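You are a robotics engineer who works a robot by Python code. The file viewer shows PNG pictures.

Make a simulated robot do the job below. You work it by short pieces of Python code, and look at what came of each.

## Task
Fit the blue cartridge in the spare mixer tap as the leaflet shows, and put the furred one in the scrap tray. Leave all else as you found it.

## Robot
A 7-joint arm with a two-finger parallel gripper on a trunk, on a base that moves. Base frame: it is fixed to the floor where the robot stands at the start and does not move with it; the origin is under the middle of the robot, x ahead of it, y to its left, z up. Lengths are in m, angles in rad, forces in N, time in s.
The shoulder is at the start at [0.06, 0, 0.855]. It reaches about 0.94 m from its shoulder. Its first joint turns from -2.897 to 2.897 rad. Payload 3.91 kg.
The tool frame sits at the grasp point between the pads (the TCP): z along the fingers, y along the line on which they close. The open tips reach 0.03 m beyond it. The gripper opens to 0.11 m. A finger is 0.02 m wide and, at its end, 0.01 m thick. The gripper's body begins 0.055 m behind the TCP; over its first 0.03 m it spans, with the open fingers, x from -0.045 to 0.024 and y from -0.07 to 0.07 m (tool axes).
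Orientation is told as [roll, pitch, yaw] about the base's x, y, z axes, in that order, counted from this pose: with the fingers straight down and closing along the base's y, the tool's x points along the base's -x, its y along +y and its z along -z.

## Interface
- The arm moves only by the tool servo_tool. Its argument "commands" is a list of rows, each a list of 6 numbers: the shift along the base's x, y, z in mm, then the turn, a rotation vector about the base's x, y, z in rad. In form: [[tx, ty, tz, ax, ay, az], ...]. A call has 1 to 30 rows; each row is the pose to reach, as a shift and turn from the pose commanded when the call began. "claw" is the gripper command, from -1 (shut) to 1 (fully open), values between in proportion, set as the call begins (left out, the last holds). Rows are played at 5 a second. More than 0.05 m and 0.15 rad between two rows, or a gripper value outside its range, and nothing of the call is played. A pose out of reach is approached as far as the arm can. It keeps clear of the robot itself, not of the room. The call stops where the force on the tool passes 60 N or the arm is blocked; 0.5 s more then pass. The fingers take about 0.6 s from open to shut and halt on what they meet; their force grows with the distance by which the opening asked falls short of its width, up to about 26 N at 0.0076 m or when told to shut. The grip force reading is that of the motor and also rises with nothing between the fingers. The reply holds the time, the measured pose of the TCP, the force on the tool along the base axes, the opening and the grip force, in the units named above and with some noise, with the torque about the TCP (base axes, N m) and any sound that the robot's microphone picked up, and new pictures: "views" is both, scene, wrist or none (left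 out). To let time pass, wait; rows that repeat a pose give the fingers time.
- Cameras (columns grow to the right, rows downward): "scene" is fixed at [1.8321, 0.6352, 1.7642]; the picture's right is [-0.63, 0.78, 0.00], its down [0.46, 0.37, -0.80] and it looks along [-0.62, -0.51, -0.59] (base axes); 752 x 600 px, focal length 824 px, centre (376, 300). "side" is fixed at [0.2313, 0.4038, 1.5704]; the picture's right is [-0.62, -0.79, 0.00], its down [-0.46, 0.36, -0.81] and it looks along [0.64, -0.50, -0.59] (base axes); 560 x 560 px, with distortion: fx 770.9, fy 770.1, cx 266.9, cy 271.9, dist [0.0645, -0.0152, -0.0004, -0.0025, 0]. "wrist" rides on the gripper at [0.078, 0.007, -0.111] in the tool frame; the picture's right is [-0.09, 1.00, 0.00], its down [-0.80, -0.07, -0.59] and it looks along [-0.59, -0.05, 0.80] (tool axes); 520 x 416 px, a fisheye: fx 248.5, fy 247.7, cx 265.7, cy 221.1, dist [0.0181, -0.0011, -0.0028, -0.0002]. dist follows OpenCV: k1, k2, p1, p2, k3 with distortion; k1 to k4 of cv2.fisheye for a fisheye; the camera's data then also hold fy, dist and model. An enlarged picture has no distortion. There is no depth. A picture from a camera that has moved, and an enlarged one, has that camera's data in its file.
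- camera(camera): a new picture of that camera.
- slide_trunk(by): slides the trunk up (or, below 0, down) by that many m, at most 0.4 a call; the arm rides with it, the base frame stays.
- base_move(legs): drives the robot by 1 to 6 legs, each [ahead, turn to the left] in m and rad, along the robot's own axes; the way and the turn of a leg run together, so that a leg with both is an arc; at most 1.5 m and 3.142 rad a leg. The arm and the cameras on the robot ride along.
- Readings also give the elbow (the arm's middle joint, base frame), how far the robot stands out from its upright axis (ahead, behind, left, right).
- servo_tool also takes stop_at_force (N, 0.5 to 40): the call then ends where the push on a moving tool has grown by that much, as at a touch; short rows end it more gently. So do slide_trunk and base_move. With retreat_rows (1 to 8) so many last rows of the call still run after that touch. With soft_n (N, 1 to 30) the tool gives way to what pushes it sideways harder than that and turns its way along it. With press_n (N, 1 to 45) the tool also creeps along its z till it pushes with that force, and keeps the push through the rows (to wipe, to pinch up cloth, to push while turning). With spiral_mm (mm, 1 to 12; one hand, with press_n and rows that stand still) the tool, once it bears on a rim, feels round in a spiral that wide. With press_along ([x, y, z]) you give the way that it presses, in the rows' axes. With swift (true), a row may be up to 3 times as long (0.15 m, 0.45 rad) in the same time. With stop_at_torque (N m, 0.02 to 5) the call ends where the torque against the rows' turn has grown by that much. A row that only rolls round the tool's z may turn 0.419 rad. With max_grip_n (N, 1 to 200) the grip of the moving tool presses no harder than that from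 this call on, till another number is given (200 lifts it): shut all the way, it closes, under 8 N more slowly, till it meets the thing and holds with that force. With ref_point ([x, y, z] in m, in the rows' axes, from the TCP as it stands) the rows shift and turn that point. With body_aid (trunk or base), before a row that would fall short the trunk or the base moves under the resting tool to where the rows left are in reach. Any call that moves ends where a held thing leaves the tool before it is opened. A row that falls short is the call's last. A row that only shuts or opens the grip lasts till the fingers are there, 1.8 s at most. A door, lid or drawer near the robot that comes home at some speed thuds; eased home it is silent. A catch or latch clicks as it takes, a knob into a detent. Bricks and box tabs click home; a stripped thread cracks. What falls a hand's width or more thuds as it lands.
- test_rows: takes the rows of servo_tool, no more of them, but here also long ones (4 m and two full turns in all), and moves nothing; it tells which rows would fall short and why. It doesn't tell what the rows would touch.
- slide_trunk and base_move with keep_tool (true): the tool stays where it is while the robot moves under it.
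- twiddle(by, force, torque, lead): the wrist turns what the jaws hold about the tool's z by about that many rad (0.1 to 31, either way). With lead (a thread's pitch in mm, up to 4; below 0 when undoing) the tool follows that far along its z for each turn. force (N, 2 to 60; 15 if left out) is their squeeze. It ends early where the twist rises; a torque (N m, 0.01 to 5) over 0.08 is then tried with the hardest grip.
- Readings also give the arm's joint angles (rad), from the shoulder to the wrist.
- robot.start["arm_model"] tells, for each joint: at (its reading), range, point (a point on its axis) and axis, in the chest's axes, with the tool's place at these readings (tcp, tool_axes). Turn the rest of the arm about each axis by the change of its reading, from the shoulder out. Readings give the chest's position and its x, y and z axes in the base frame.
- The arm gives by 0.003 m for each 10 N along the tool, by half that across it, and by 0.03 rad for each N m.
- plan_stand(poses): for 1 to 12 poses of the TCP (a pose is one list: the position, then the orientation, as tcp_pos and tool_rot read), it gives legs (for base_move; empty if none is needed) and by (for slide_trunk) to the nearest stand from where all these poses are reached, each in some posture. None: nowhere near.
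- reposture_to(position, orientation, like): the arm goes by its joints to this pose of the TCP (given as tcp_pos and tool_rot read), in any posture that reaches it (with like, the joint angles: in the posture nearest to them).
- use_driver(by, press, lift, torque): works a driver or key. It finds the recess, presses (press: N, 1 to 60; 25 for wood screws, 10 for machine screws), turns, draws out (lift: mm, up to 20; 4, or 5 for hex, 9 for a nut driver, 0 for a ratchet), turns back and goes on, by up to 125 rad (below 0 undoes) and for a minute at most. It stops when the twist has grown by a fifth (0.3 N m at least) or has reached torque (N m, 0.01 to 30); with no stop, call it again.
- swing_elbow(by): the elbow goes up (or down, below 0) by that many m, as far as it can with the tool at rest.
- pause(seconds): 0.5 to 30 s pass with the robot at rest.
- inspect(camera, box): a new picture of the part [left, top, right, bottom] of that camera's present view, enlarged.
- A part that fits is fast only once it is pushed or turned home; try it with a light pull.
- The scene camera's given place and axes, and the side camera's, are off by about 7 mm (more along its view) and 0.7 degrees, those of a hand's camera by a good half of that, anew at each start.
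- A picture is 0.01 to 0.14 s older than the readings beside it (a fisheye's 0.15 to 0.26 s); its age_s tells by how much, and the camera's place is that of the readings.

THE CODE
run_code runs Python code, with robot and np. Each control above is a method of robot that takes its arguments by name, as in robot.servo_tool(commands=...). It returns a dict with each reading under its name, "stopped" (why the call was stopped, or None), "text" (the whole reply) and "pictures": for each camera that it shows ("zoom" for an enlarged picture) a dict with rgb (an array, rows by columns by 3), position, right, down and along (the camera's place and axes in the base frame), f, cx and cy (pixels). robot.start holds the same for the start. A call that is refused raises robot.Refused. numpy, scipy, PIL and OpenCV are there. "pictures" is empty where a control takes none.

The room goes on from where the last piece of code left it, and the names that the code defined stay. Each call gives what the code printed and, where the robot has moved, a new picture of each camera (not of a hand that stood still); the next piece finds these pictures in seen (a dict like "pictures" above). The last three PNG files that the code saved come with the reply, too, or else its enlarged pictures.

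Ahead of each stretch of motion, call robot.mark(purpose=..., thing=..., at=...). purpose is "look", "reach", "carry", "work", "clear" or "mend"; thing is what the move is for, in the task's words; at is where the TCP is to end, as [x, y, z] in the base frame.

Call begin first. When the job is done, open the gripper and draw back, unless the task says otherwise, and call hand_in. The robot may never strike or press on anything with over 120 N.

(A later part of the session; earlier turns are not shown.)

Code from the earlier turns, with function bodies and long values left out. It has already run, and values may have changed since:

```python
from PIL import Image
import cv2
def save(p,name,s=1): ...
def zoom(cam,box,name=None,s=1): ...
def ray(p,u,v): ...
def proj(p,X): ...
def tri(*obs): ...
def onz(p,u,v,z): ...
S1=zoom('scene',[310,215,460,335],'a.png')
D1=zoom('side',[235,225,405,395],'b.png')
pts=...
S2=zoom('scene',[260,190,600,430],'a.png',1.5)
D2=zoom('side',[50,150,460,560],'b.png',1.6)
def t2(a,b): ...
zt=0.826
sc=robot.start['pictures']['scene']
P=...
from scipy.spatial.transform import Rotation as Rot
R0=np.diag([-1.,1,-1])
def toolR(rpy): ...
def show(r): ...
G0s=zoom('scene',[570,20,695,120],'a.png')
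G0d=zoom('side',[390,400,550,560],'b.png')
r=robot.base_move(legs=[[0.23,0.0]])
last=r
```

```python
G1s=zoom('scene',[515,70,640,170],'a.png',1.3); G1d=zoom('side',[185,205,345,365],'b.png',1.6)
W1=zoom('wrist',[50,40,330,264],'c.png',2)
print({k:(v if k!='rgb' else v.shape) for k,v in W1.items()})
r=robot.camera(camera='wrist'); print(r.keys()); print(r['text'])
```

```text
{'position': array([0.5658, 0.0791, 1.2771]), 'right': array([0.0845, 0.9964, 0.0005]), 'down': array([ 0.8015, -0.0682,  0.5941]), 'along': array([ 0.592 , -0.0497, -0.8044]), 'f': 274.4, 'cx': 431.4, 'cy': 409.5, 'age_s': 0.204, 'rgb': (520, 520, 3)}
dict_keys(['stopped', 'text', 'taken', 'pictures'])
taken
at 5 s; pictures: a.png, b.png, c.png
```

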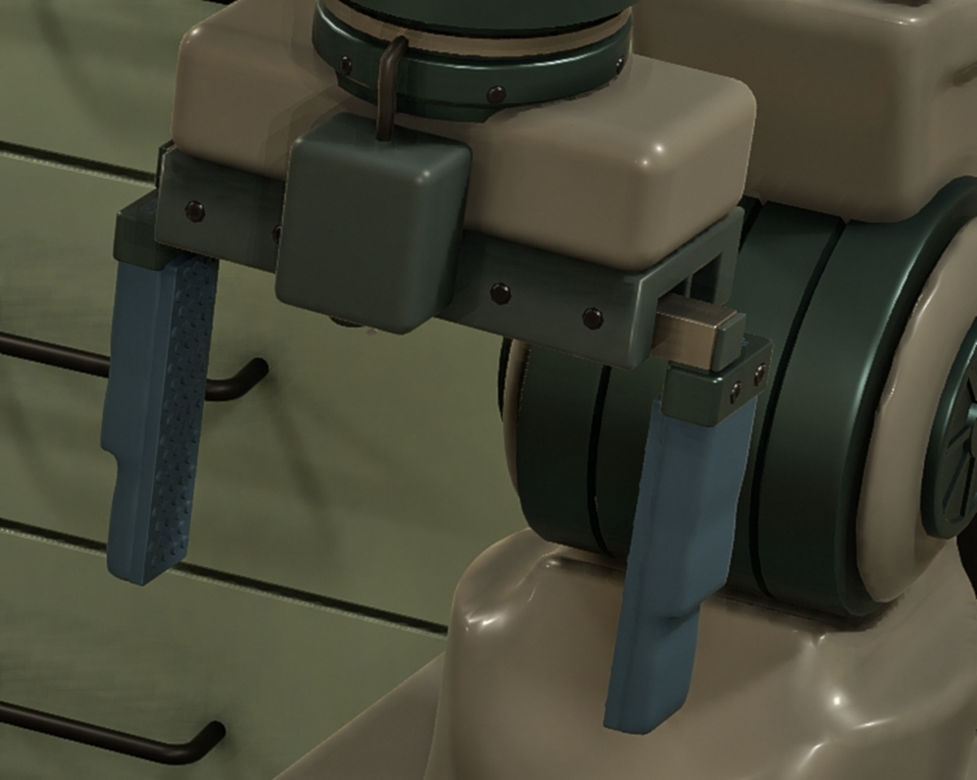

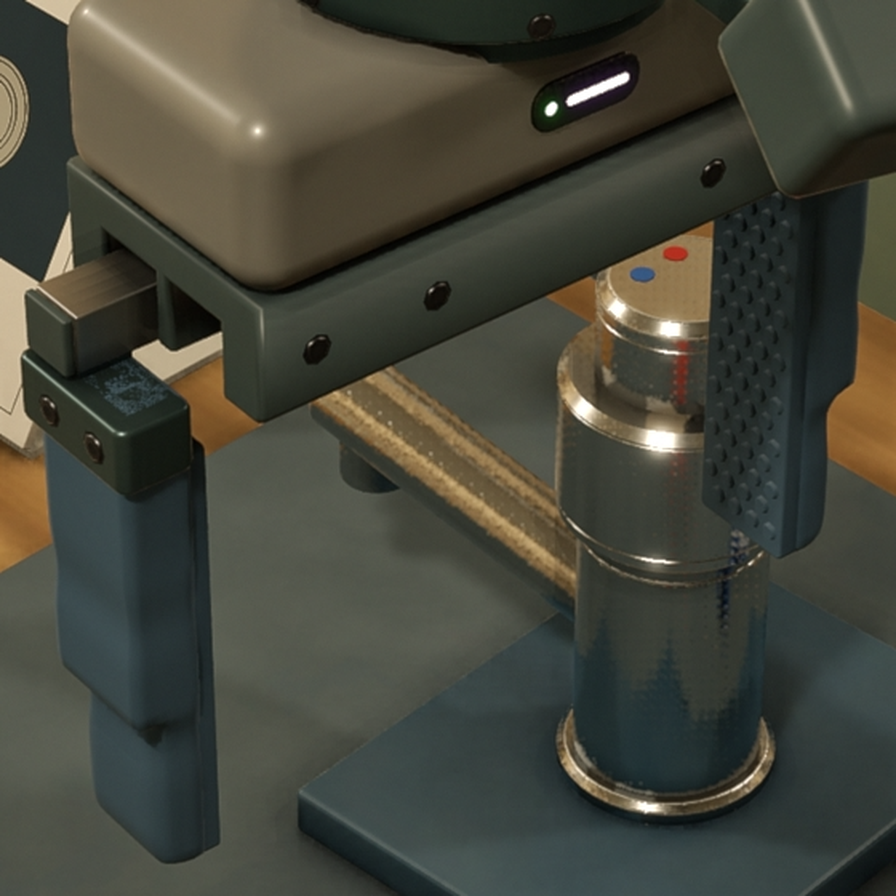

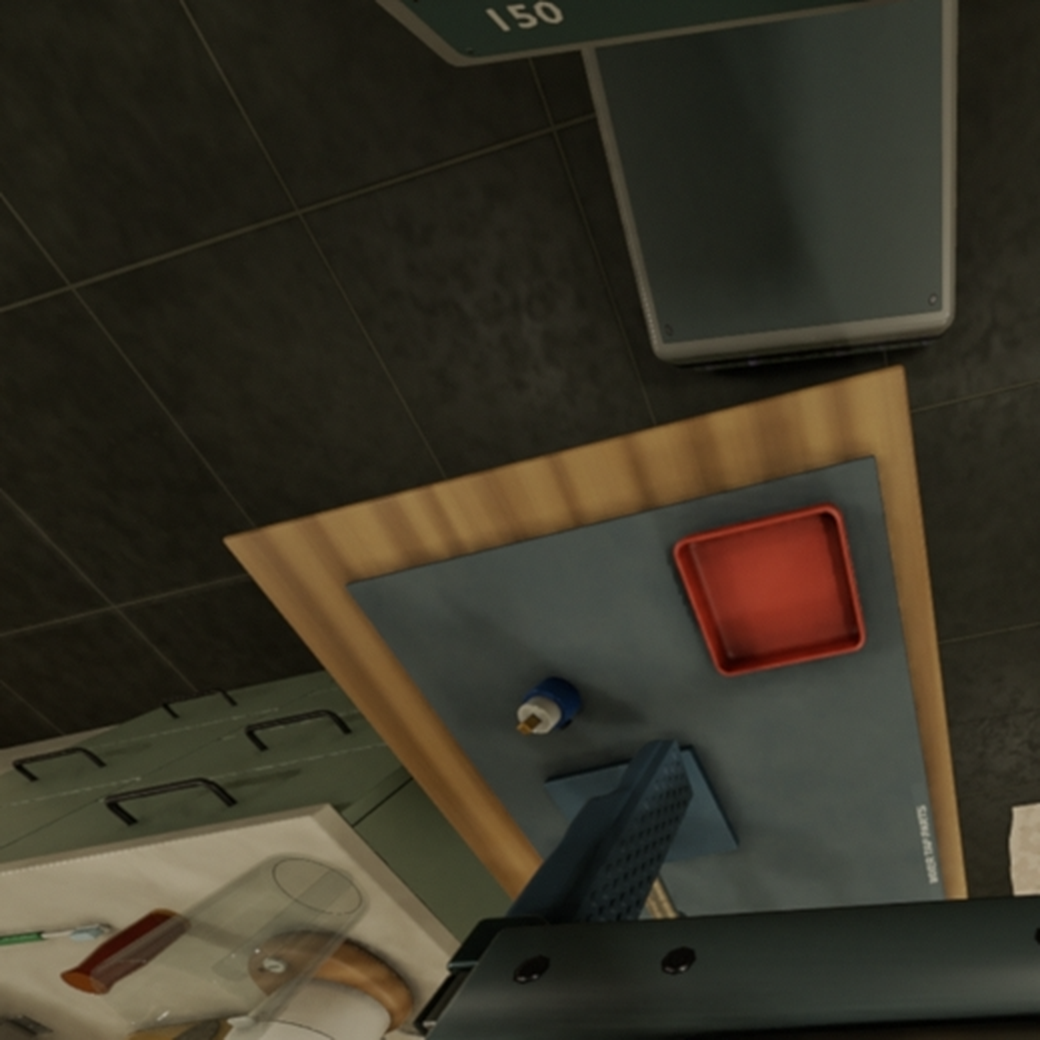

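```python
CMD={'p':np.array(last['tcp_pos'],float),'R':Rot.from_euler('xyz',last['tool_rot'])}
def claw(w): return float(np.clip(w/0.11*2-1,-1,1))
def sync(r):
    CMD['p']=np.array(r['tcp_pos'],float); CMD['R']=Rot.from_euler('xyz',r['tool_rot'])
def mkrows(wps,v=0.04,w=0.12,blend=0.02,hold=0):
    # wps: list of (pos, yaw or Rot); smooth path with rounded corners, eased ends
    P=[CMD['p']]+[np.array(p,float) for p,_ in wps]
    Rs=[CMD['R']]+[(y if isinstance(y,Rot) else Rot.from_euler('z',y)) for _,y in wps]
    X=[np.r_[(p-P[0]),(R*Rs[0].inv()).as_rotvec()] for p,R in zip(P,Rs)]
    cost=lambda a,b:max(np.linalg.norm((b-a)[:3])/v,np.linalg.norm((b-a)[3:])/w,1e-6)
    pts=[X[0]]
    for i in range(1,len(X)-1):
        a,b,c=X[i-1],X[i],X[i+1]
        la=max(np.linalg.norm((b-a)[:3]),1e-6);lc=max(np.linalg.norm((c-b)[:3]),1e-6)
        s=b+(a-b)*min(blend/la,0.45);e=b+(c-b)*min(blend/lc,0.45)
        for t in np.linspace(0,1,9): pts.append((1-t)**2*s+2*t*(1-t)*b+t*t*e)
    pts.append(X[-1]);pts=np.array(pts)
    s=np.r_[0,np.cumsum([cost(a,b) for a,b in zip(pts[:-1],pts[1:])])]
    n=int(np.ceil(s[-1]))+2 if s[-1]>1 else 2
    wt=np.ones(n)
    if n>=4: wt[0]=0.5;wt[-1]=0.25;wt[-2]=0.6
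    elif n==3: wt[-1]=0.5
    u=np.cumsum(wt)/wt.sum()*s[-1]
    rows=np.array([np.interp(u,s,pts[:,k]) for k in range(6)]).T
    rows[:,:3]*=1000
    rows=rows.tolist()+[rows[-1].tolist()]*hold
    return rows,P[-1],Rs[-1]
def go(wps,width=None,v=0.04,w=0.12,blend=0.02,hold=0,quiet=False,**kw):
    global last
    rows,p,R=mkrows(wps,v,w,blend,hold)
    assert len(rows)<=30,len(rows)
    if width is not None: kw['claw']=claw(width)
    r=robot.servo_tool(commands=rows,**kw); last=r
    if r['stopped']: sync(r); print(r['text'])
    else:
        CMD['p']=p;CMD['R']=R
        if not quiet: print(r['text'])
    return r
def tool_now(n=5):
    ps=[];Rs=[]
    for i in range(n):
        p=robot.camera(camera='wrist')['pictures']['wrist']
        ps.append(p['position']);Rs.append(np.c_[p['right'],p['down'],p['along']])
    return np.array(ps),np.array(Rs)
POSE={0:(robot.start['tcp_pos'],robot.start['tool_rot'],0.1102),1:(last['tcp_pos'],last['tool_rot'],0.1102)}
print(tool_now(4))
rows,_,_=mkrows([([0.85,-0.155,1.06],0.155)])
print(robot.test_rows(commands=rows)['text'])
robot.mark(purpose='reach',thing='lever of the mixer tap',at=[0.85,-0.155,1.06])
r=go([([0.80,-0.11,1.10],0.12),([0.85,-0.155,1.06],0.155)],width=0.08,blend=0.05)
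POSE[2]=(r['tcp_pos'],r['tool_rot'],r['gripper_width'])
```

```text
(array([[0.5658, 0.0791, 1.2771],
       [0.5658, 0.0791, 1.2771],
       [0.5658, 0.0791, 1.2771],
       [0.5658, 0.0791, 1.2771]]), array([[[ 0.0845,  0.8015,  0.592 ],
        [ 0.9964, -0.0682, -0.0497],
        [ 0.0005,  0.5941, -0.8044]],

       [[ 0.0845,  0.8015,  0.592 ],
        [ 0.9964, -0.0682, -0.0497],
        [ 0.0005,  0.5941, -0.8044]],

       [[ 0.0845,  0.8015,  0.592 ],
        [ 0.9964, -0.0682, -0.0497],
        [ 0.0005,  0.5941, -0.8044]],

       [[ 0.0845,  0.8015,  0.592 ],
        [ 0.9964, -0.0682, -0.0497],
        [ 0.0005,  0.5941, -0.8044]]]))
every row is in reach
clock: 8.1
tcp_pos: [0.8494, -0.1546, 1.0567]
tool_rot: [0.002, 0.003, 0.153]
ft_force: [0.3, 0.3, 0.3]
moment: [0.0, -0.01, -0.01]
gripper_width: 0.08
grip_force: 0.2
joint angles: [0.25, 0.59, -0.04, 1.337, 0.024, 1.218, -0.442]
elbow: [0.5239, -0.0616, 1.3479]
joints allow a turn about the tool's z of: [4.014, -3.142]
trunk travel left (down, up): [-0.5, 0.11]
robot x, y, heading: [0.2283, 0.0001, 0.007]
stands out: [0.671, 0.25, 0.258, 0.258]
chest position: [0.2296, 0.0006, 1.0545]
chest axes: [[1.0, 0.0031, 0.0], [-0.0031, 1.0, 0.0], [0.0, 0.0, 1.0]]
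at 8 s; pictures: scene, wrist, side
```

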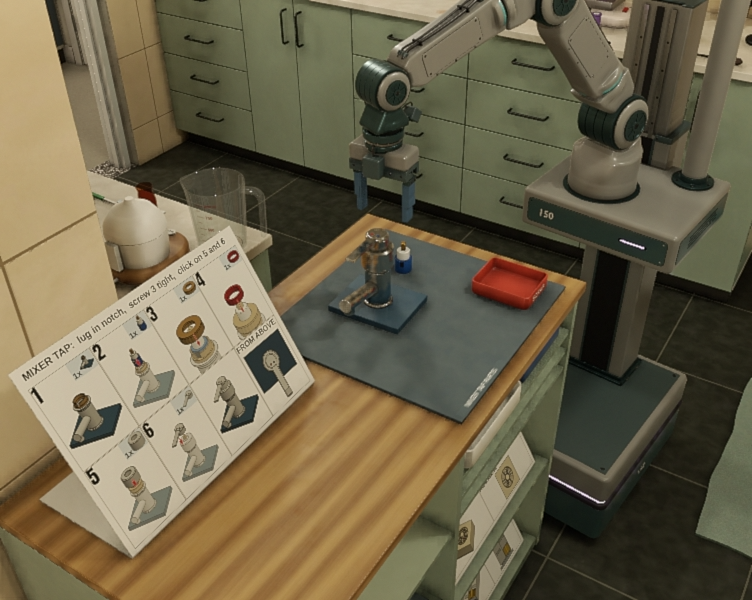

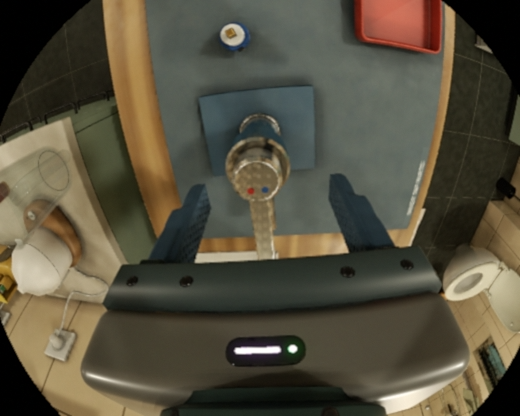

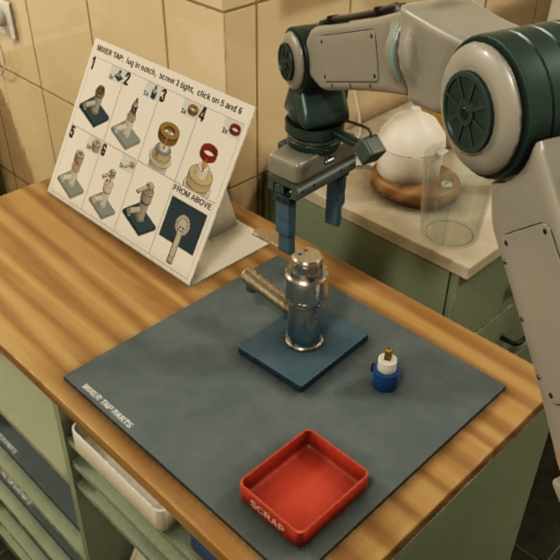

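```python
G2s=zoom('scene',[325,130,450,230],'a.png',1.3); G2d=zoom('side',[255,150,365,260],'b.png',1.6)
W2=zoom('wrist',[170,70,370,230],'c.png',2)
print({k:(v if k!='rgb' else v.shape) for k,v in W2.items()})
```

```text
{'position': array([ 0.7728, -0.1607,  1.1685]), 'right': array([-0.0652,  0.9978,  0.0026]), 'down': array([0.8043, 0.0511, 0.592 ]), 'along': array([ 0.5906,  0.0407, -0.8059]), 'f': 533.1, 'cx': 247.2, 'cy': 447.7, 'age_s': 0.178, 'rgb': (520, 520, 3)}
at 8 s; pictures: a.png, b.png, c.png
```

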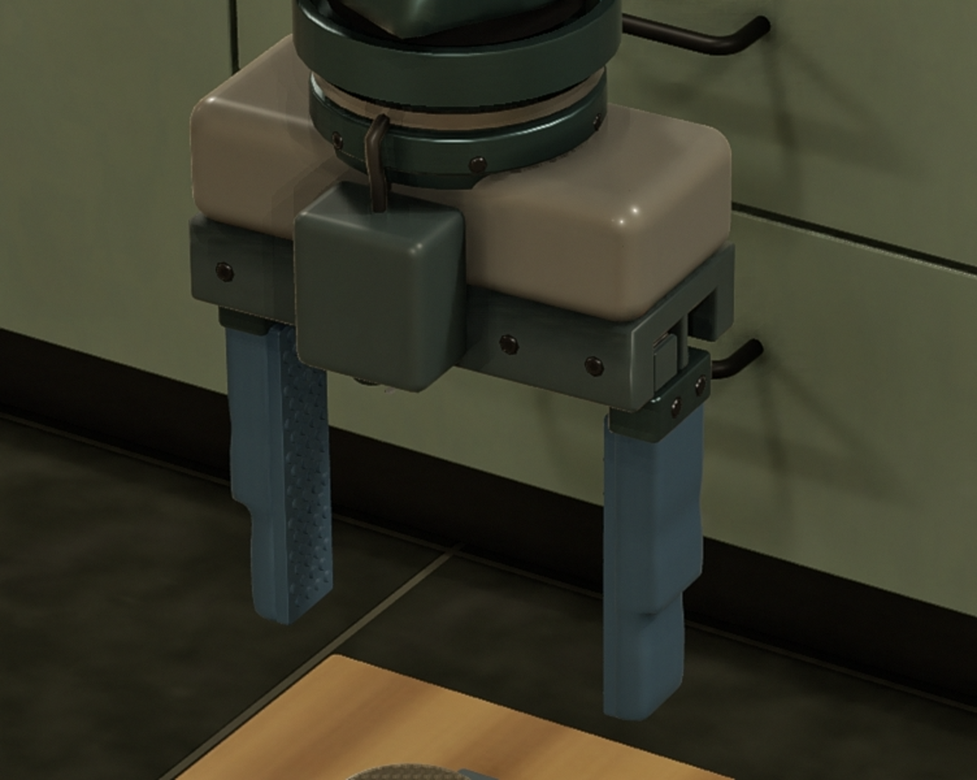

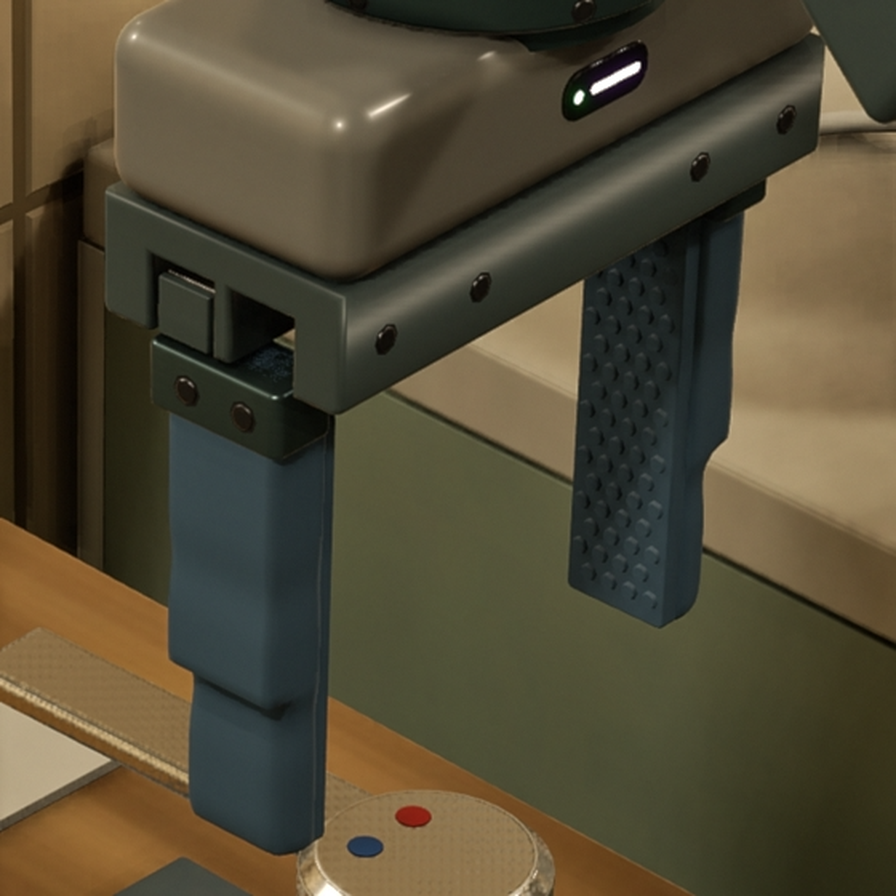

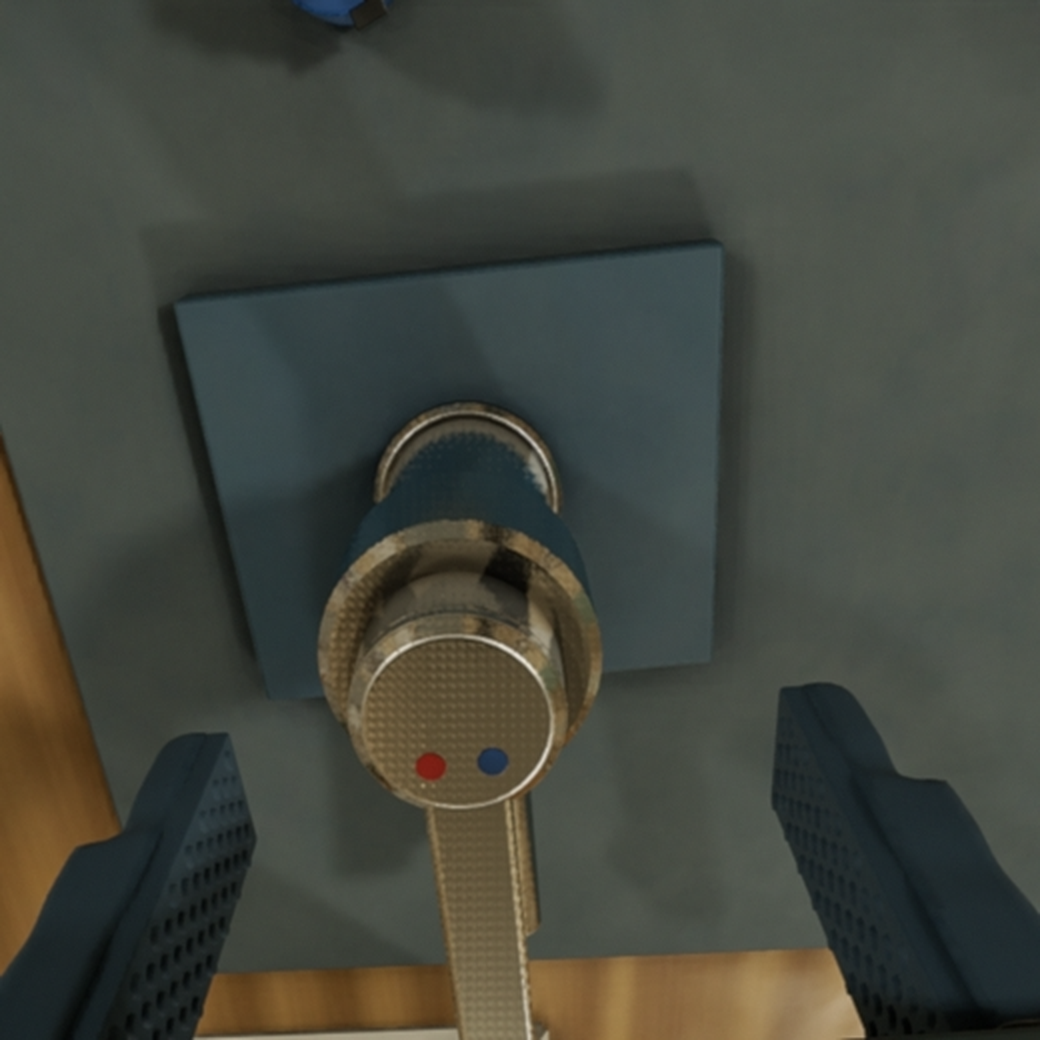

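```python
W2b=zoom('wrist',[195,0,275,80],'a.png',1.5)
W2c=zoom('wrist',[215,130,305,220],'b.png',1.5)
W2d=zoom('wrist',[110,160,420,300],'c.png',2)
```

```text
at 8 s; pictures: a.png, b.png, c.png
```

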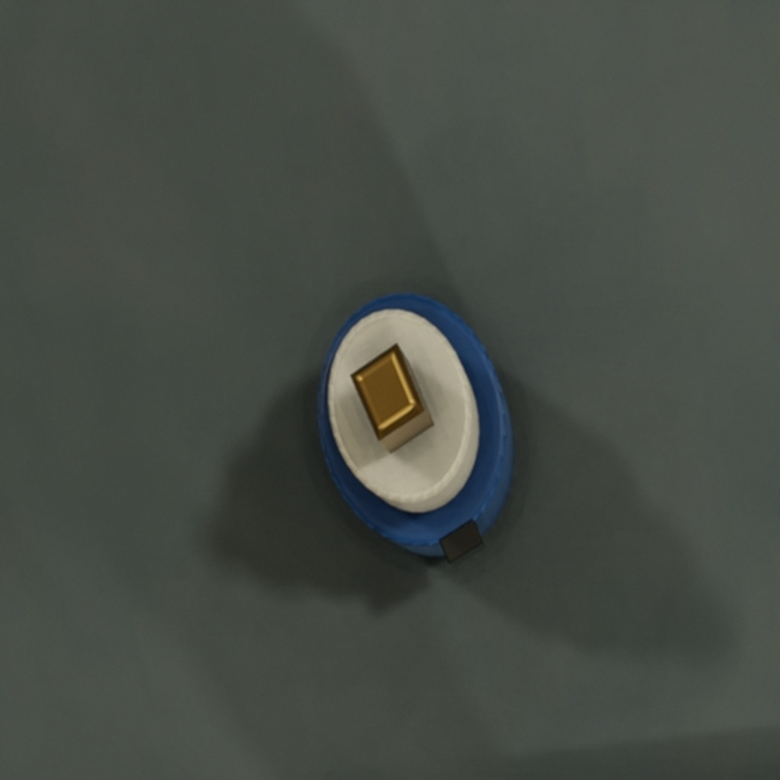

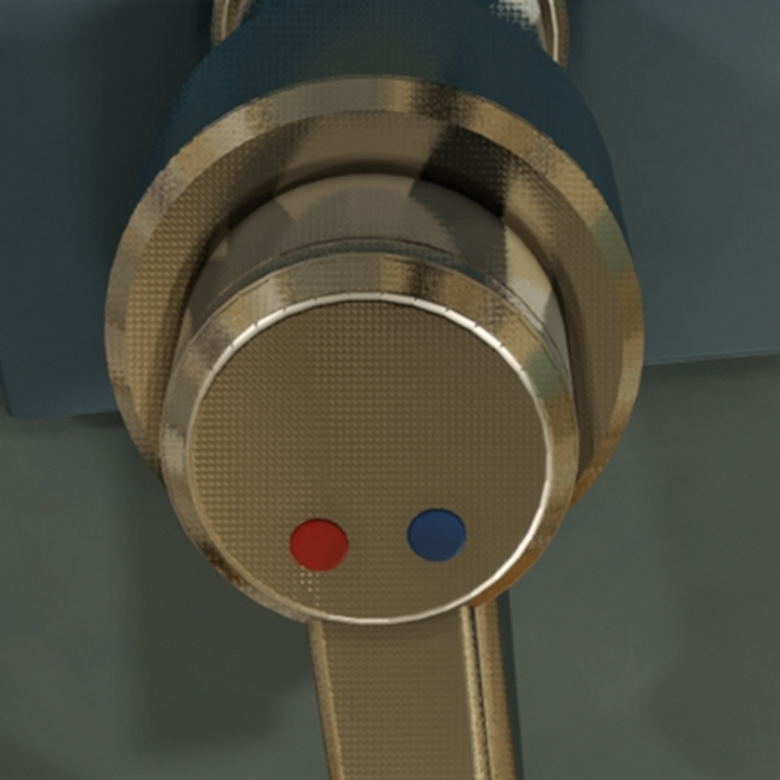

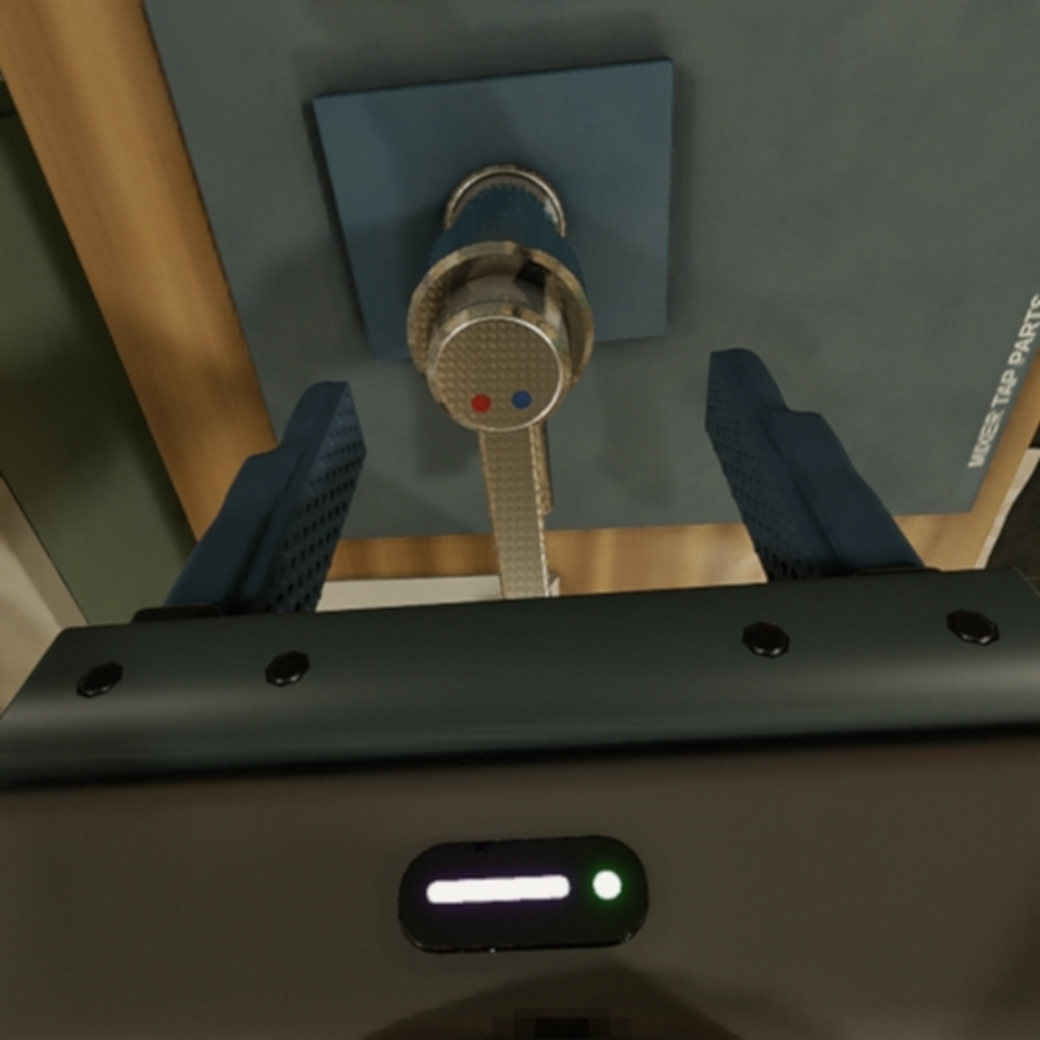

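```python
from scipy.optimize import least_squares
def camR(p):
    M=np.c_[p['right'],p['down'],p['along']];U,_,Vt=np.linalg.svd(M);return U@Vt
PAIRS=[(POSE[0],robot.start['pictures']['wrist']),(POSE[1],W1),(POSE[2],W2)]
def mount():
    t=[];R=[]
    for (p,rpy,*_),w in PAIRS:
        T=toolR(rpy);t.append(T.T@(w['position']-np.array(p)));R.append(T.T@camR(w))
    return np.array(t),Rot.from_matrix(np.array(R))
t,Rm=mount();print(t,(Rm*Rm.mean().inv()).as_rotvec())
MT=t.mean(0);MR=Rm.mean().as_matrix()
def tool_of(w):
    T=camR(w)@MR.T; return w['position']-T@MT,T
OBS=[]
def ob(p,cam,pose,s,d):
    for k,v in d.items(): OBS.append((p,cam,pose,k,np.array(v[:2],float)/s,(v[2] if len(v)>2 else 1.0)))
ob(G0s,'scene',0,1,{'rf-o':(198,222),'rf+i':(420,274),'rf+o':(486,289),'ff':(583,342),'fb':(599,330),'tf-':(145,494,2),'tb-':(173,473,2),'tf+':(480,584,2)})
ob(G0d,'side',0,1,{'ff':(77,207),'fb':(126,248),'rb+o':(326,178),'rb+i':(407,119),'tf-':(443,157,3),'tb-':(521,212,3)})
ob(G1s,'scene',1,1.3,{'rf-o':(195,211),'rf+i':(500,293),'rf+o':(593,318),'ff':(736,391),'fb':(760,374),'tf-':(144,585,2),'tb-':(186,556,2),'tf+':(604,726,2)})
ob(G1d,'side',1,1.6,{'ff':(49,410),'fb':(94,447),'rb+o':(316,349),'rb+i':(437,295),'rb-i':(712,172),'led':(551,108),'tf-':(703,501,2),'tb-':(780,557,2),'tb+':(218,843,2),'red':(675,254),'blue':(642.5,274.5)})
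ob(G2s,'scene',2,1.3,{'rf-o':(224,271),'rf+i':(509,344),'rf+o':(595,366),'ff':(676,407),'fb':(701,388),'tf-':(288,624,2),'tb-':(332,590,2),'tf+':(604,713,2)})
ob(G2d,'side',2,1.6,{'ff':(186,391),'fb':(241,417),'rb+o':(387,339),'rb+i':(481,287),'rb-i':(700,166),'rb-o':(786,119),'led':(579,97),'tf-':(569,583,2),'tb-':(662,627,2),'tb+':(323,835,2),'red':(413,816),'blue':(364,846)})
ob(W2,'wrist',2,2,{'red':(430.5,766,.6),'blue':(492.5,761,.6),'tb-':(228,734,1.5),'tf-':(256,838,1.5),'tb+':(780,688,1.5),'tf+':(772,803,1.5),'p--':(175,303),'p-+':(722,245),'p++':(711,660),'p+-':(269,699)})
ob(W2d,'wrist',2,2,{'rb-o':(100,679,1.5),'rb-i':(287,668,1.5),'rb+i':(766,639,1.5),'rb+o':(973,627,1.5),'led':(607,885,1.5),'m++':(971,511)})
ob(W2c,'wrist',2,1.5,{'red':(319,545),'blue':(437,534.5)})
ob(W2b,'wrist',2,1.5,{'stem':(386,391,1.5)})
ob(W1,'wrist',1,2,{'T-+':(903,366),'T--':(224,540),'m-+':(874,458),'m--':(347,584),'stem':(524,727),'p--':(546,780),'p++':(737,846)})
ob(S2,'scene',None,1.5,{'T--':(359,131,1.5),'T-+':(1082,358,1.5),'m-+':(1013,372),'m++':(670,820)})
ob(D2,'side',None,1.6,{'m++':(31,497)})
ob(S1,'scene',None,1,{'red':(311,96),'blue':(340,104.5),'stem':(468.5,136,1.5),'p-+':(588,403,2),'p++':(438,573,2),'p+-':(93,452,2)})
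ob(D1,'side',None,1,{'red':(233,83.5),'blue':(213.5,96),'stem':(507,409,1.5),'p-+':(217,531,2),'p++':(11,404,2),'p--':(439,361,2)})
WP={'red':[.8685,-.158,.989],'blue':[.8666,-.1466,.989],'stem':[.732,-.19,.89],'p--':[.81,-.234,.84],'p-+':[.79,-.088,.84],'p++':[.905,-.07,.84],'p+-':[.93,-.22,.84],'m++':[1.01,.146,.828],'m-+':[.578,.094,.828],'m--':[.63,-.31,.828],'T-+':[.54,.119,.823],'T--':[.606,-.384,.823]}
TP={i:(*tool_of(w),POSE[i][2]) for i,w in enumerate([robot.start['pictures']['wrist'],W1,W2])}
def gfeat(k,g,w):
    sx,yo,yi,sz,fx,fy,fz,px,lx,ly,lz=g
    sg={'+':1,'-':-1,'f':-1,'b':1}
    if k=='led': return np.array([lx,ly,lz])
    if k[0]=='r': return np.array([sg[k[1]]*sx,sg[k[2]]*(yo if k[3]=='o' else yi),sz])
    if k[0]=='f': return np.array([sg[k[1]]*fx,w/2+fy,fz])
    if k[0]=='t': return np.array([sg[k[1]]*px,sg[k[2]]*w/2,0.03])
g0=np.array([.024,.057,.03,-.062,.007,.02,-.048,.01,.024,.01,-.085])
def corr(p,d):
    R=camR(p);q=dict(p);q['position']=p['position']+R@d[:3];R2=R@Rot.from_rotvec(d[3:]).as_matrix()
    q['right'],q['down'],q['along']=R2.T;return q
def BA():
    global CAL,GF,WPs,DP
    names=list(WP);ids=list(TP);ci={'scene':0,'side':1,'wrist':2}
    def un(x):
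        return x[:18].reshape(3,6),x[18:29],dict(zip(names,x[29:29+3*len(names)].reshape(-1,3))),dict(zip(ids,x[29+3*len(names):].reshape(-1,6)))
    def res(x,det=False):
        C,g,W,dp=un(x);o=[]
        for p,cam,pose,k,uv,s in OBS:
            q=corr(p,C[ci[cam]])
            if pose is not None:
                t0,T0,w=TP[pose];dR=Rot.from_rotvec(dp[pose][3:]).as_matrix();t=t0+dp[pose][:3];T=dR@T0
                if cam=='wrist':
                    q['position']=t+dR@(q['position']-t0)
                    for a in('right','down','along'):q[a]=dR@q[a]
            X=W[k] if k in W else t+T@gfeat(k,g,w)
            e=(proj(q,X)-uv);o+=list(e/s)
            if det and np.abs(e/s).max()>1.5: print(cam,pose,k,e)
        o+=list((C/np.array([[.007]*3+[.01]*3]*2+[[.004]*3+[.006]*3])).ravel())
        for i in ids:o+=list(dp[i]/np.array([.0004]*3+[.001]*3))
        o+=[(W['m--'][2]-W['m-+'][2])/.0005,(W['m++'][2]-W['m-+'][2])/.0005,(W['T--'][2]-W['T-+'][2])/.0005,(W['red'][2]-W['blue'][2])/.0002]+[(W[k][2]-W['p++'][2])/.0005 for k in('p--','p-+','p+-')]
        return np.array(o)
    x0=np.r_[np.zeros(18),g0,np.array([WP[k] for k in names]).ravel(),np.zeros(6*len(ids))]
    s=least_squares(res,x0,x_scale=0.002,loss='soft_l1',f_scale=1.5)
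    print('rms',np.sqrt(np.mean(res(s.x,True)**2)))
    C,GF,WPs,DP=un(s.x);CAL={k:C[i] for k,i in ci.items()}
    sd=np.sqrt(np.diag(np.linalg.inv(s.jac.T@s.jac)));SD=un(sd)[2]
    print(C,GF)
    for k in names:print(k,WPs[k],SD[k]*1000)
    print(DP)
BA()
```

```text
[[ 0.0784  0.0063 -0.1108]
 [ 0.0787  0.0078 -0.1107]
 [ 0.077   0.0059 -0.1116]] [[-0.0007  0.0009 -0.0018]
 [ 0.001  -0.0001  0.0013]
 [-0.0003 -0.0007  0.0005]]
scene 0 tf+ [-3.1239 -1.7085]
scene 1 tf+ [-3.2641 -1.2955]
side 1 tb+ [ 3.3654 -1.4146]
scene 2 fb [-0.4708 -1.6504]
scene 2 tf- [3.3743 0.3495]
wrist 2 tb+ [-3.7158  1.1561]
wrist 2 tf+ [-3.8468 -0.8886]
wrist 1 p-- [-1.8717  1.6732]
rms 0.630348221883411
[[-0.0004 -0.0047  0.0008 -0.0005 -0.0069  0.0099]
 [ 0.0053 -0.0025  0.0061  0.0011 -0.0014 -0.0001]
 [-0.0022 -0.0007 -0.0027  0.004   0.0046  0.0012]] [ 0.0233  0.0458  0.0251 -0.0639  0.0055  0.016  -0.0485  0.0094  0.0249
  0.0064 -0.0879]
red [ 0.8714 -0.1669  0.9904] [0.5963 0.4672 0.6186]
blue [ 0.8695 -0.1551  0.9904] [0.591  0.4584 0.6171]
stem [ 0.7361 -0.1994  0.8925] [0.6519 0.6593 0.8962]
p-- [ 0.8161 -0.2442  0.8404] [0.8384 0.8956 0.9913]
p-+ [ 0.793  -0.0981  0.8409] [0.7525 0.6942 0.9038]
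p++ [ 0.9092 -0.0792  0.8406] [0.8699 0.7255 0.8799]
p+- [ 0.9325 -0.2255  0.8408] [0.959  0.8725 0.9506]
m++ [1.0188 0.1364 0.8279] [1.0872 0.8881 1.0714]
m-+ [0.5873 0.0852 0.8279] [1.2713 1.0167 1.1024]
m-- [ 0.6347 -0.3254  0.8279] [1.7616 2.5081 1.2105]
T-+ [0.5397 0.1068 0.8203] [1.309  1.1478 1.6323]
T-- [ 0.5989 -0.404   0.8203] [1.5529 2.1309 1.6463]
{0: array([ 0.0001,  0.    ,  0.0001, -0.0001,  0.0001, -0.0001]), 1: array([ 0.0003, -0.0002, -0.0012, -0.0003, -0.0004,  0.0003]), 2: array([-0.0006,  0.0002,  0.0006,  0.0008,  0.0006,  0.0001])}
at 8 s; pictures: none, as the robot has not moved
```

```python
_g=gfeat
def gfeat(k,g,w):
    X=_g(k,g,w)
    if k[0]=='t': X[1]+=np.sign(X[1])*0.0007
    return X
BA()
def cal(p,cam): return corr(p,CAL[cam])
def wcal(p,pose):
    q=cal(p,'wrist');t0,T0,_=TP[pose];dR=Rot.from_rotvec(DP[pose][3:]).as_matrix()
    q['position']=t0+DP[pose][:3]+dR@(q['position']-t0)
    for a in('right','down','along'):q[a]=dR@q[a]
    return q
def overlay(q,circles=(),lines=(),name='a.png',s=1.5,col=(0,255,0)):
    im=cv2.resize(q['rgb'],None,fx=s,fy=s,interpolation=cv2.INTER_CUBIC).copy()
    for (x,y,z,d) in circles:
        for a in np.linspace(0,2*np.pi,72,endpoint=False):
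            u=proj(q,[x+d/2*np.cos(a),y+d/2*np.sin(a),z])*s
            cv2.circle(im,(int(round(u[0])),int(round(u[1]))),1,col,-1)
    for L in lines:
        U=np.array([proj(q,X)*s for X in L]).round().astype(np.int32)
        cv2.polylines(im,[U],False,(255,0,255),1,cv2.LINE_AA)
    Image.fromarray(im).save(name)
def fitcirc(q,pts,z,s=1):
    X=np.array([onz(q,u/s,v/s,z)[:2] for u,v in pts])
    A=np.c_[2*X,np.ones(len(X))];c=np.linalg.lstsq(A,(X**2).sum(1),rcond=None)[0]
    r=np.sqrt(c[2]+c[:2]@c[:2]);return c[:2],2*r,np.std(np.linalg.norm(X-c[:2],axis=1))
qw=wcal(W2c,2)
print(fitcirc(qw,[(370,297),(550,460),(370,622),(187,455),(250,330),(490,335),(500,572),(240,572)],0.990,1.5))
d=WPs['blue']-WPs['red'];print('lever yaw',np.arctan2(-d[0],d[1]))
d=WPs['p++']-WPs['p--']+WPs['p+-']-WPs['p-+'];print('plate yaw',np.arctan2(d[1],d[0]))
d=WPs['p++']+WPs['p-+']-WPs['p--']-WPs['p+-'];print('plate yaw',np.arctan2(-d[0],d[1]))
c=fitcirc(qw,[(370,297),(550,460),(370,622),(187,455),(250,330),(490,335),(500,572),(240,572)],0.990,1.5)[0]
C=[(*c,0.990,0.035),(*c,0.987,0.041),(*c,0.966,0.040),(*c,0.963,0.052),(*c,0.960,0.058),(*c,0.922,0.058),(*c,0.8408,0.056)]
overlay(qw,C,name='a.png');overlay(cal(S1,'scene'),C,name='b.png');overlay(cal(D1,'side'),C,name='c.png',s=1.8)
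```

```text
scene 2 fb [-0.3956 -1.5771]
wrist 1 p-- [-1.7838  1.5016]
rms 0.47756227167055837
[[ 0.0014 -0.0046 -0.0021 -0.0006 -0.0085  0.01  ]
 [ 0.0046 -0.0028  0.0045  0.0008 -0.0005 -0.001 ]
 [-0.0021 -0.0007 -0.0033  0.004   0.0034  0.0004]] [ 0.0234  0.0459  0.0252 -0.0643  0.0055  0.0161 -0.0487  0.0095  0.0249
  0.0065 -0.0883]
red [ 0.8717 -0.1675  0.9903] [0.4969 0.4315 0.606 ]
blue [ 0.8698 -0.1556  0.9903] [0.4923 0.4235 0.6044]
stem [ 0.736  -0.2002  0.8922] [0.5754 0.6237 0.8616]
p-- [ 0.8162 -0.2452  0.8399] [0.7645 0.859  0.9723]
p-+ [ 0.793  -0.0987  0.8403] [0.6861 0.66   0.8836]
p++ [ 0.9095 -0.0797  0.8401] [0.7948 0.6903 0.8596]
p+- [ 0.933  -0.2264  0.8403] [0.8802 0.8372 0.9321]
m++ [1.0191 0.1364 0.8273] [1.0183 0.8427 1.048 ]
m-+ [0.5871 0.0849 0.8272] [1.2523 0.9916 1.0802]
m-- [ 0.6347 -0.3273  0.8272] [1.7425 2.466  1.1903]
T-+ [0.5394 0.1065 0.8196] [1.2962 1.1393 1.6241]
T-- [ 0.5986 -0.4061  0.8196] [1.52   2.0833 1.6387]
{0: array([-0.0001,  0.    ,  0.0001,  0.    ,  0.0002, -0.0001]), 1: array([ 0.0004,  0.0001, -0.001 , -0.0001, -0.0003,  0.0003]), 2: array([-0.0003, -0.0001,  0.0006,  0.0008,  0.0007,  0.0002])}
(array([ 0.8628, -0.1628]), np.float64(0.035960969623840836), np.float64(0.0001447481759235456))
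lever yaw 0.1590818239500199
plate yaw 0.16065160055583613
plate yaw 0.1579082063219513
at 8 s; pictures: a.png, b.png, c.png
```

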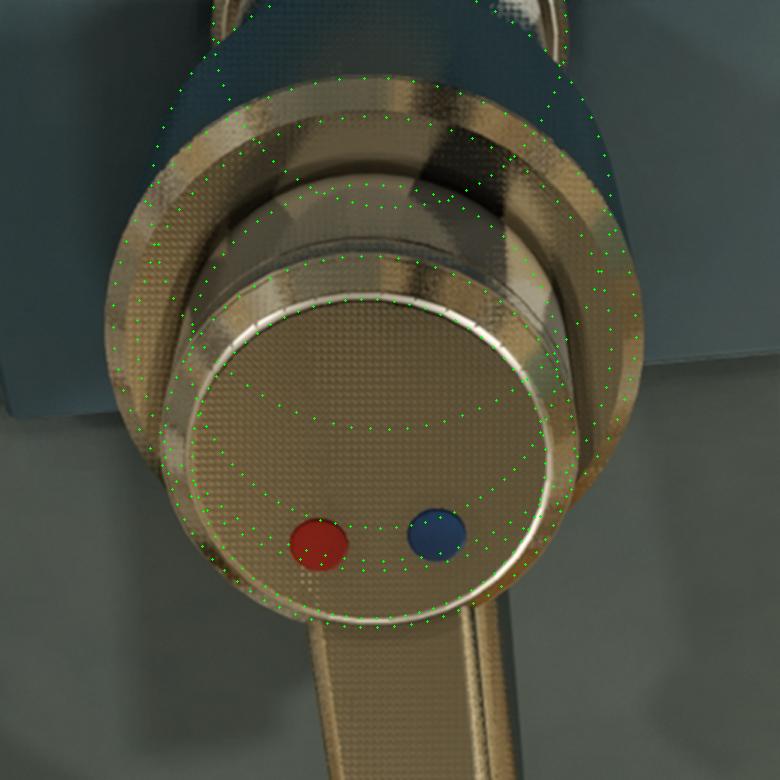

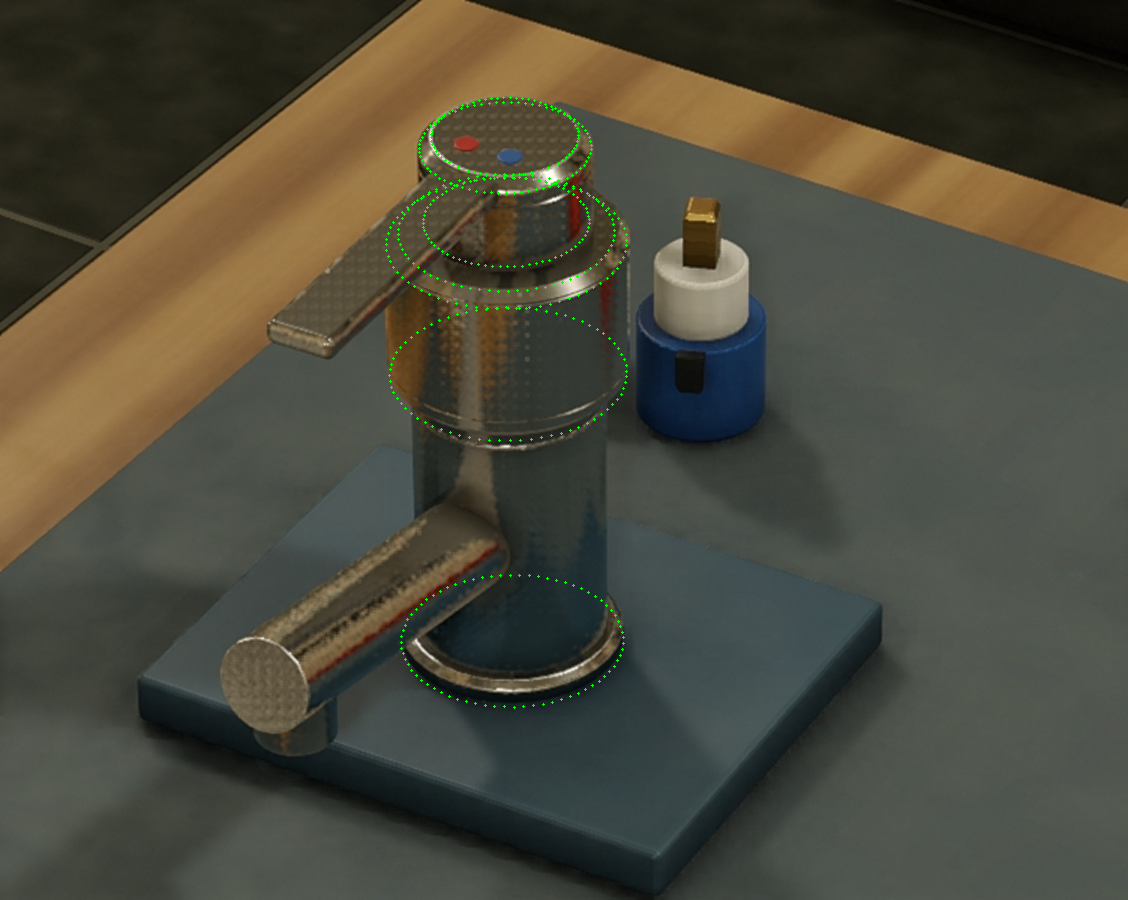

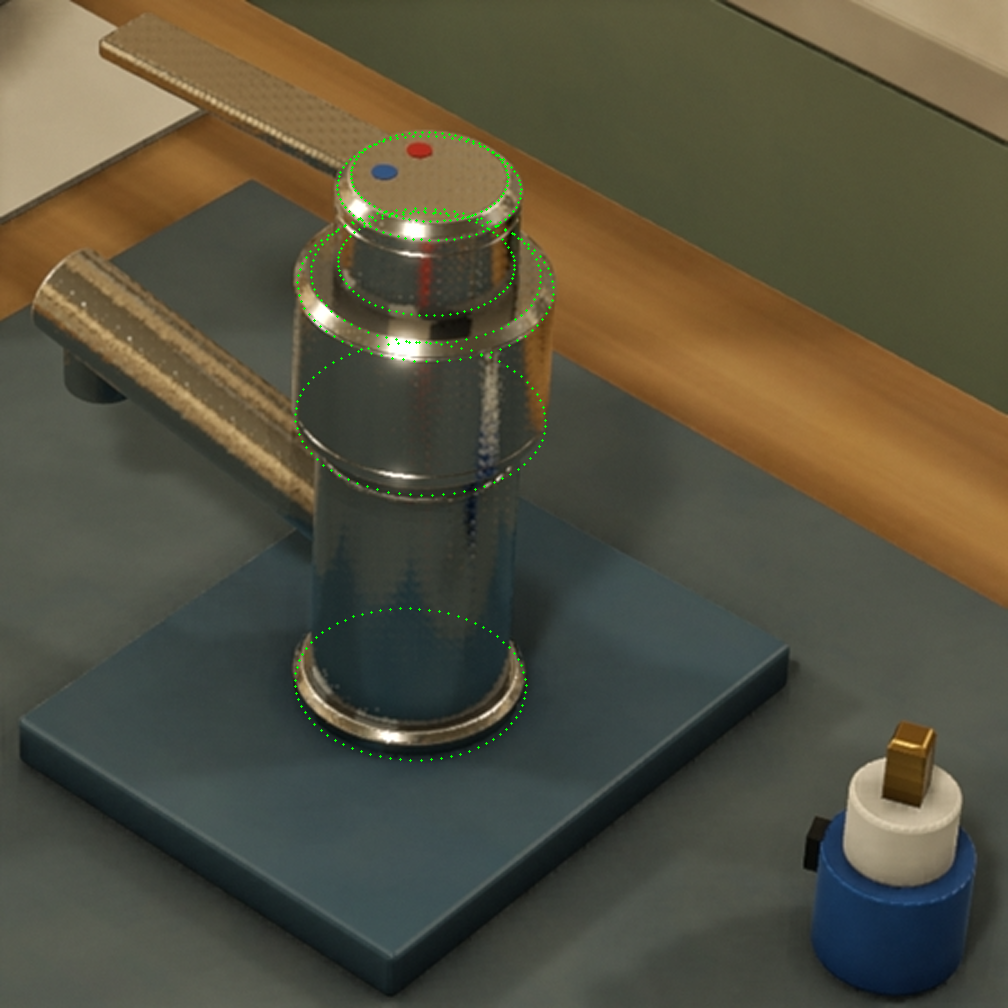

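```python
A=np.array([0.8628,-0.1628]);YAW=0.159;ZM=0.8273
CMD['p']=TP[2][0]+DP[2][:3];print(CMD['p'])
CMD['R']=Rot.from_euler('xyz',[0.001,0.002,0.154])
robot.mark(purpose='reach',thing='lever of the mixer tap',at=[*A,0.997])
r=go([([*A,1.03],YAW),([*A,0.997],YAW)],width=0.06,v=0.02,blend=0.015,hold=1)
def snap(names=('a.png','b.png','c.png'),sb=[325,185,450,285],db=[250,205,360,315],wb=[190,120,350,280]):
    return cal(zoom('scene',sb,names[0],1.3),'scene'),cal(zoom('side',db,names[1],1.6),'side'),cal(zoom('wrist',wb,names[2],1.6),'wrist')
qs,qd,qw=snap()
```

```text
[ 0.8503 -0.1553  1.0579]
clock: 9.7
tcp_pos: [0.8624, -0.1624, 0.9965]
tool_rot: [-0.006, 0.001, 0.154]
ft_force: [0.1, -0.4, 0.7]
moment: [0.02, 0.03, 0.0]
gripper_width: 0.06
grip_force: 0.1
joint angles: [0.253, 0.675, -0.038, 1.37, 0.023, 1.093, -0.443]
elbow: [0.5464, -0.0662, 1.3246]
joints allow a turn about the tool's z of: [4.014, -3.142]
trunk travel left (down, up): [-0.5, 0.11]
robot x, y, heading: [0.2283, 0.0001, 0.007]
stands out: [0.684, 0.25, 0.258, 0.258]
chest position: [0.2296, 0.0007, 1.0545]
chest axes: [[1.0, 0.0031, 0.0], [-0.0031, 1.0, -0.0001], [0.0, 0.0001, 1.0]]
at 10 s; pictures: scene, wrist, side, a.png, b.png, c.png
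```

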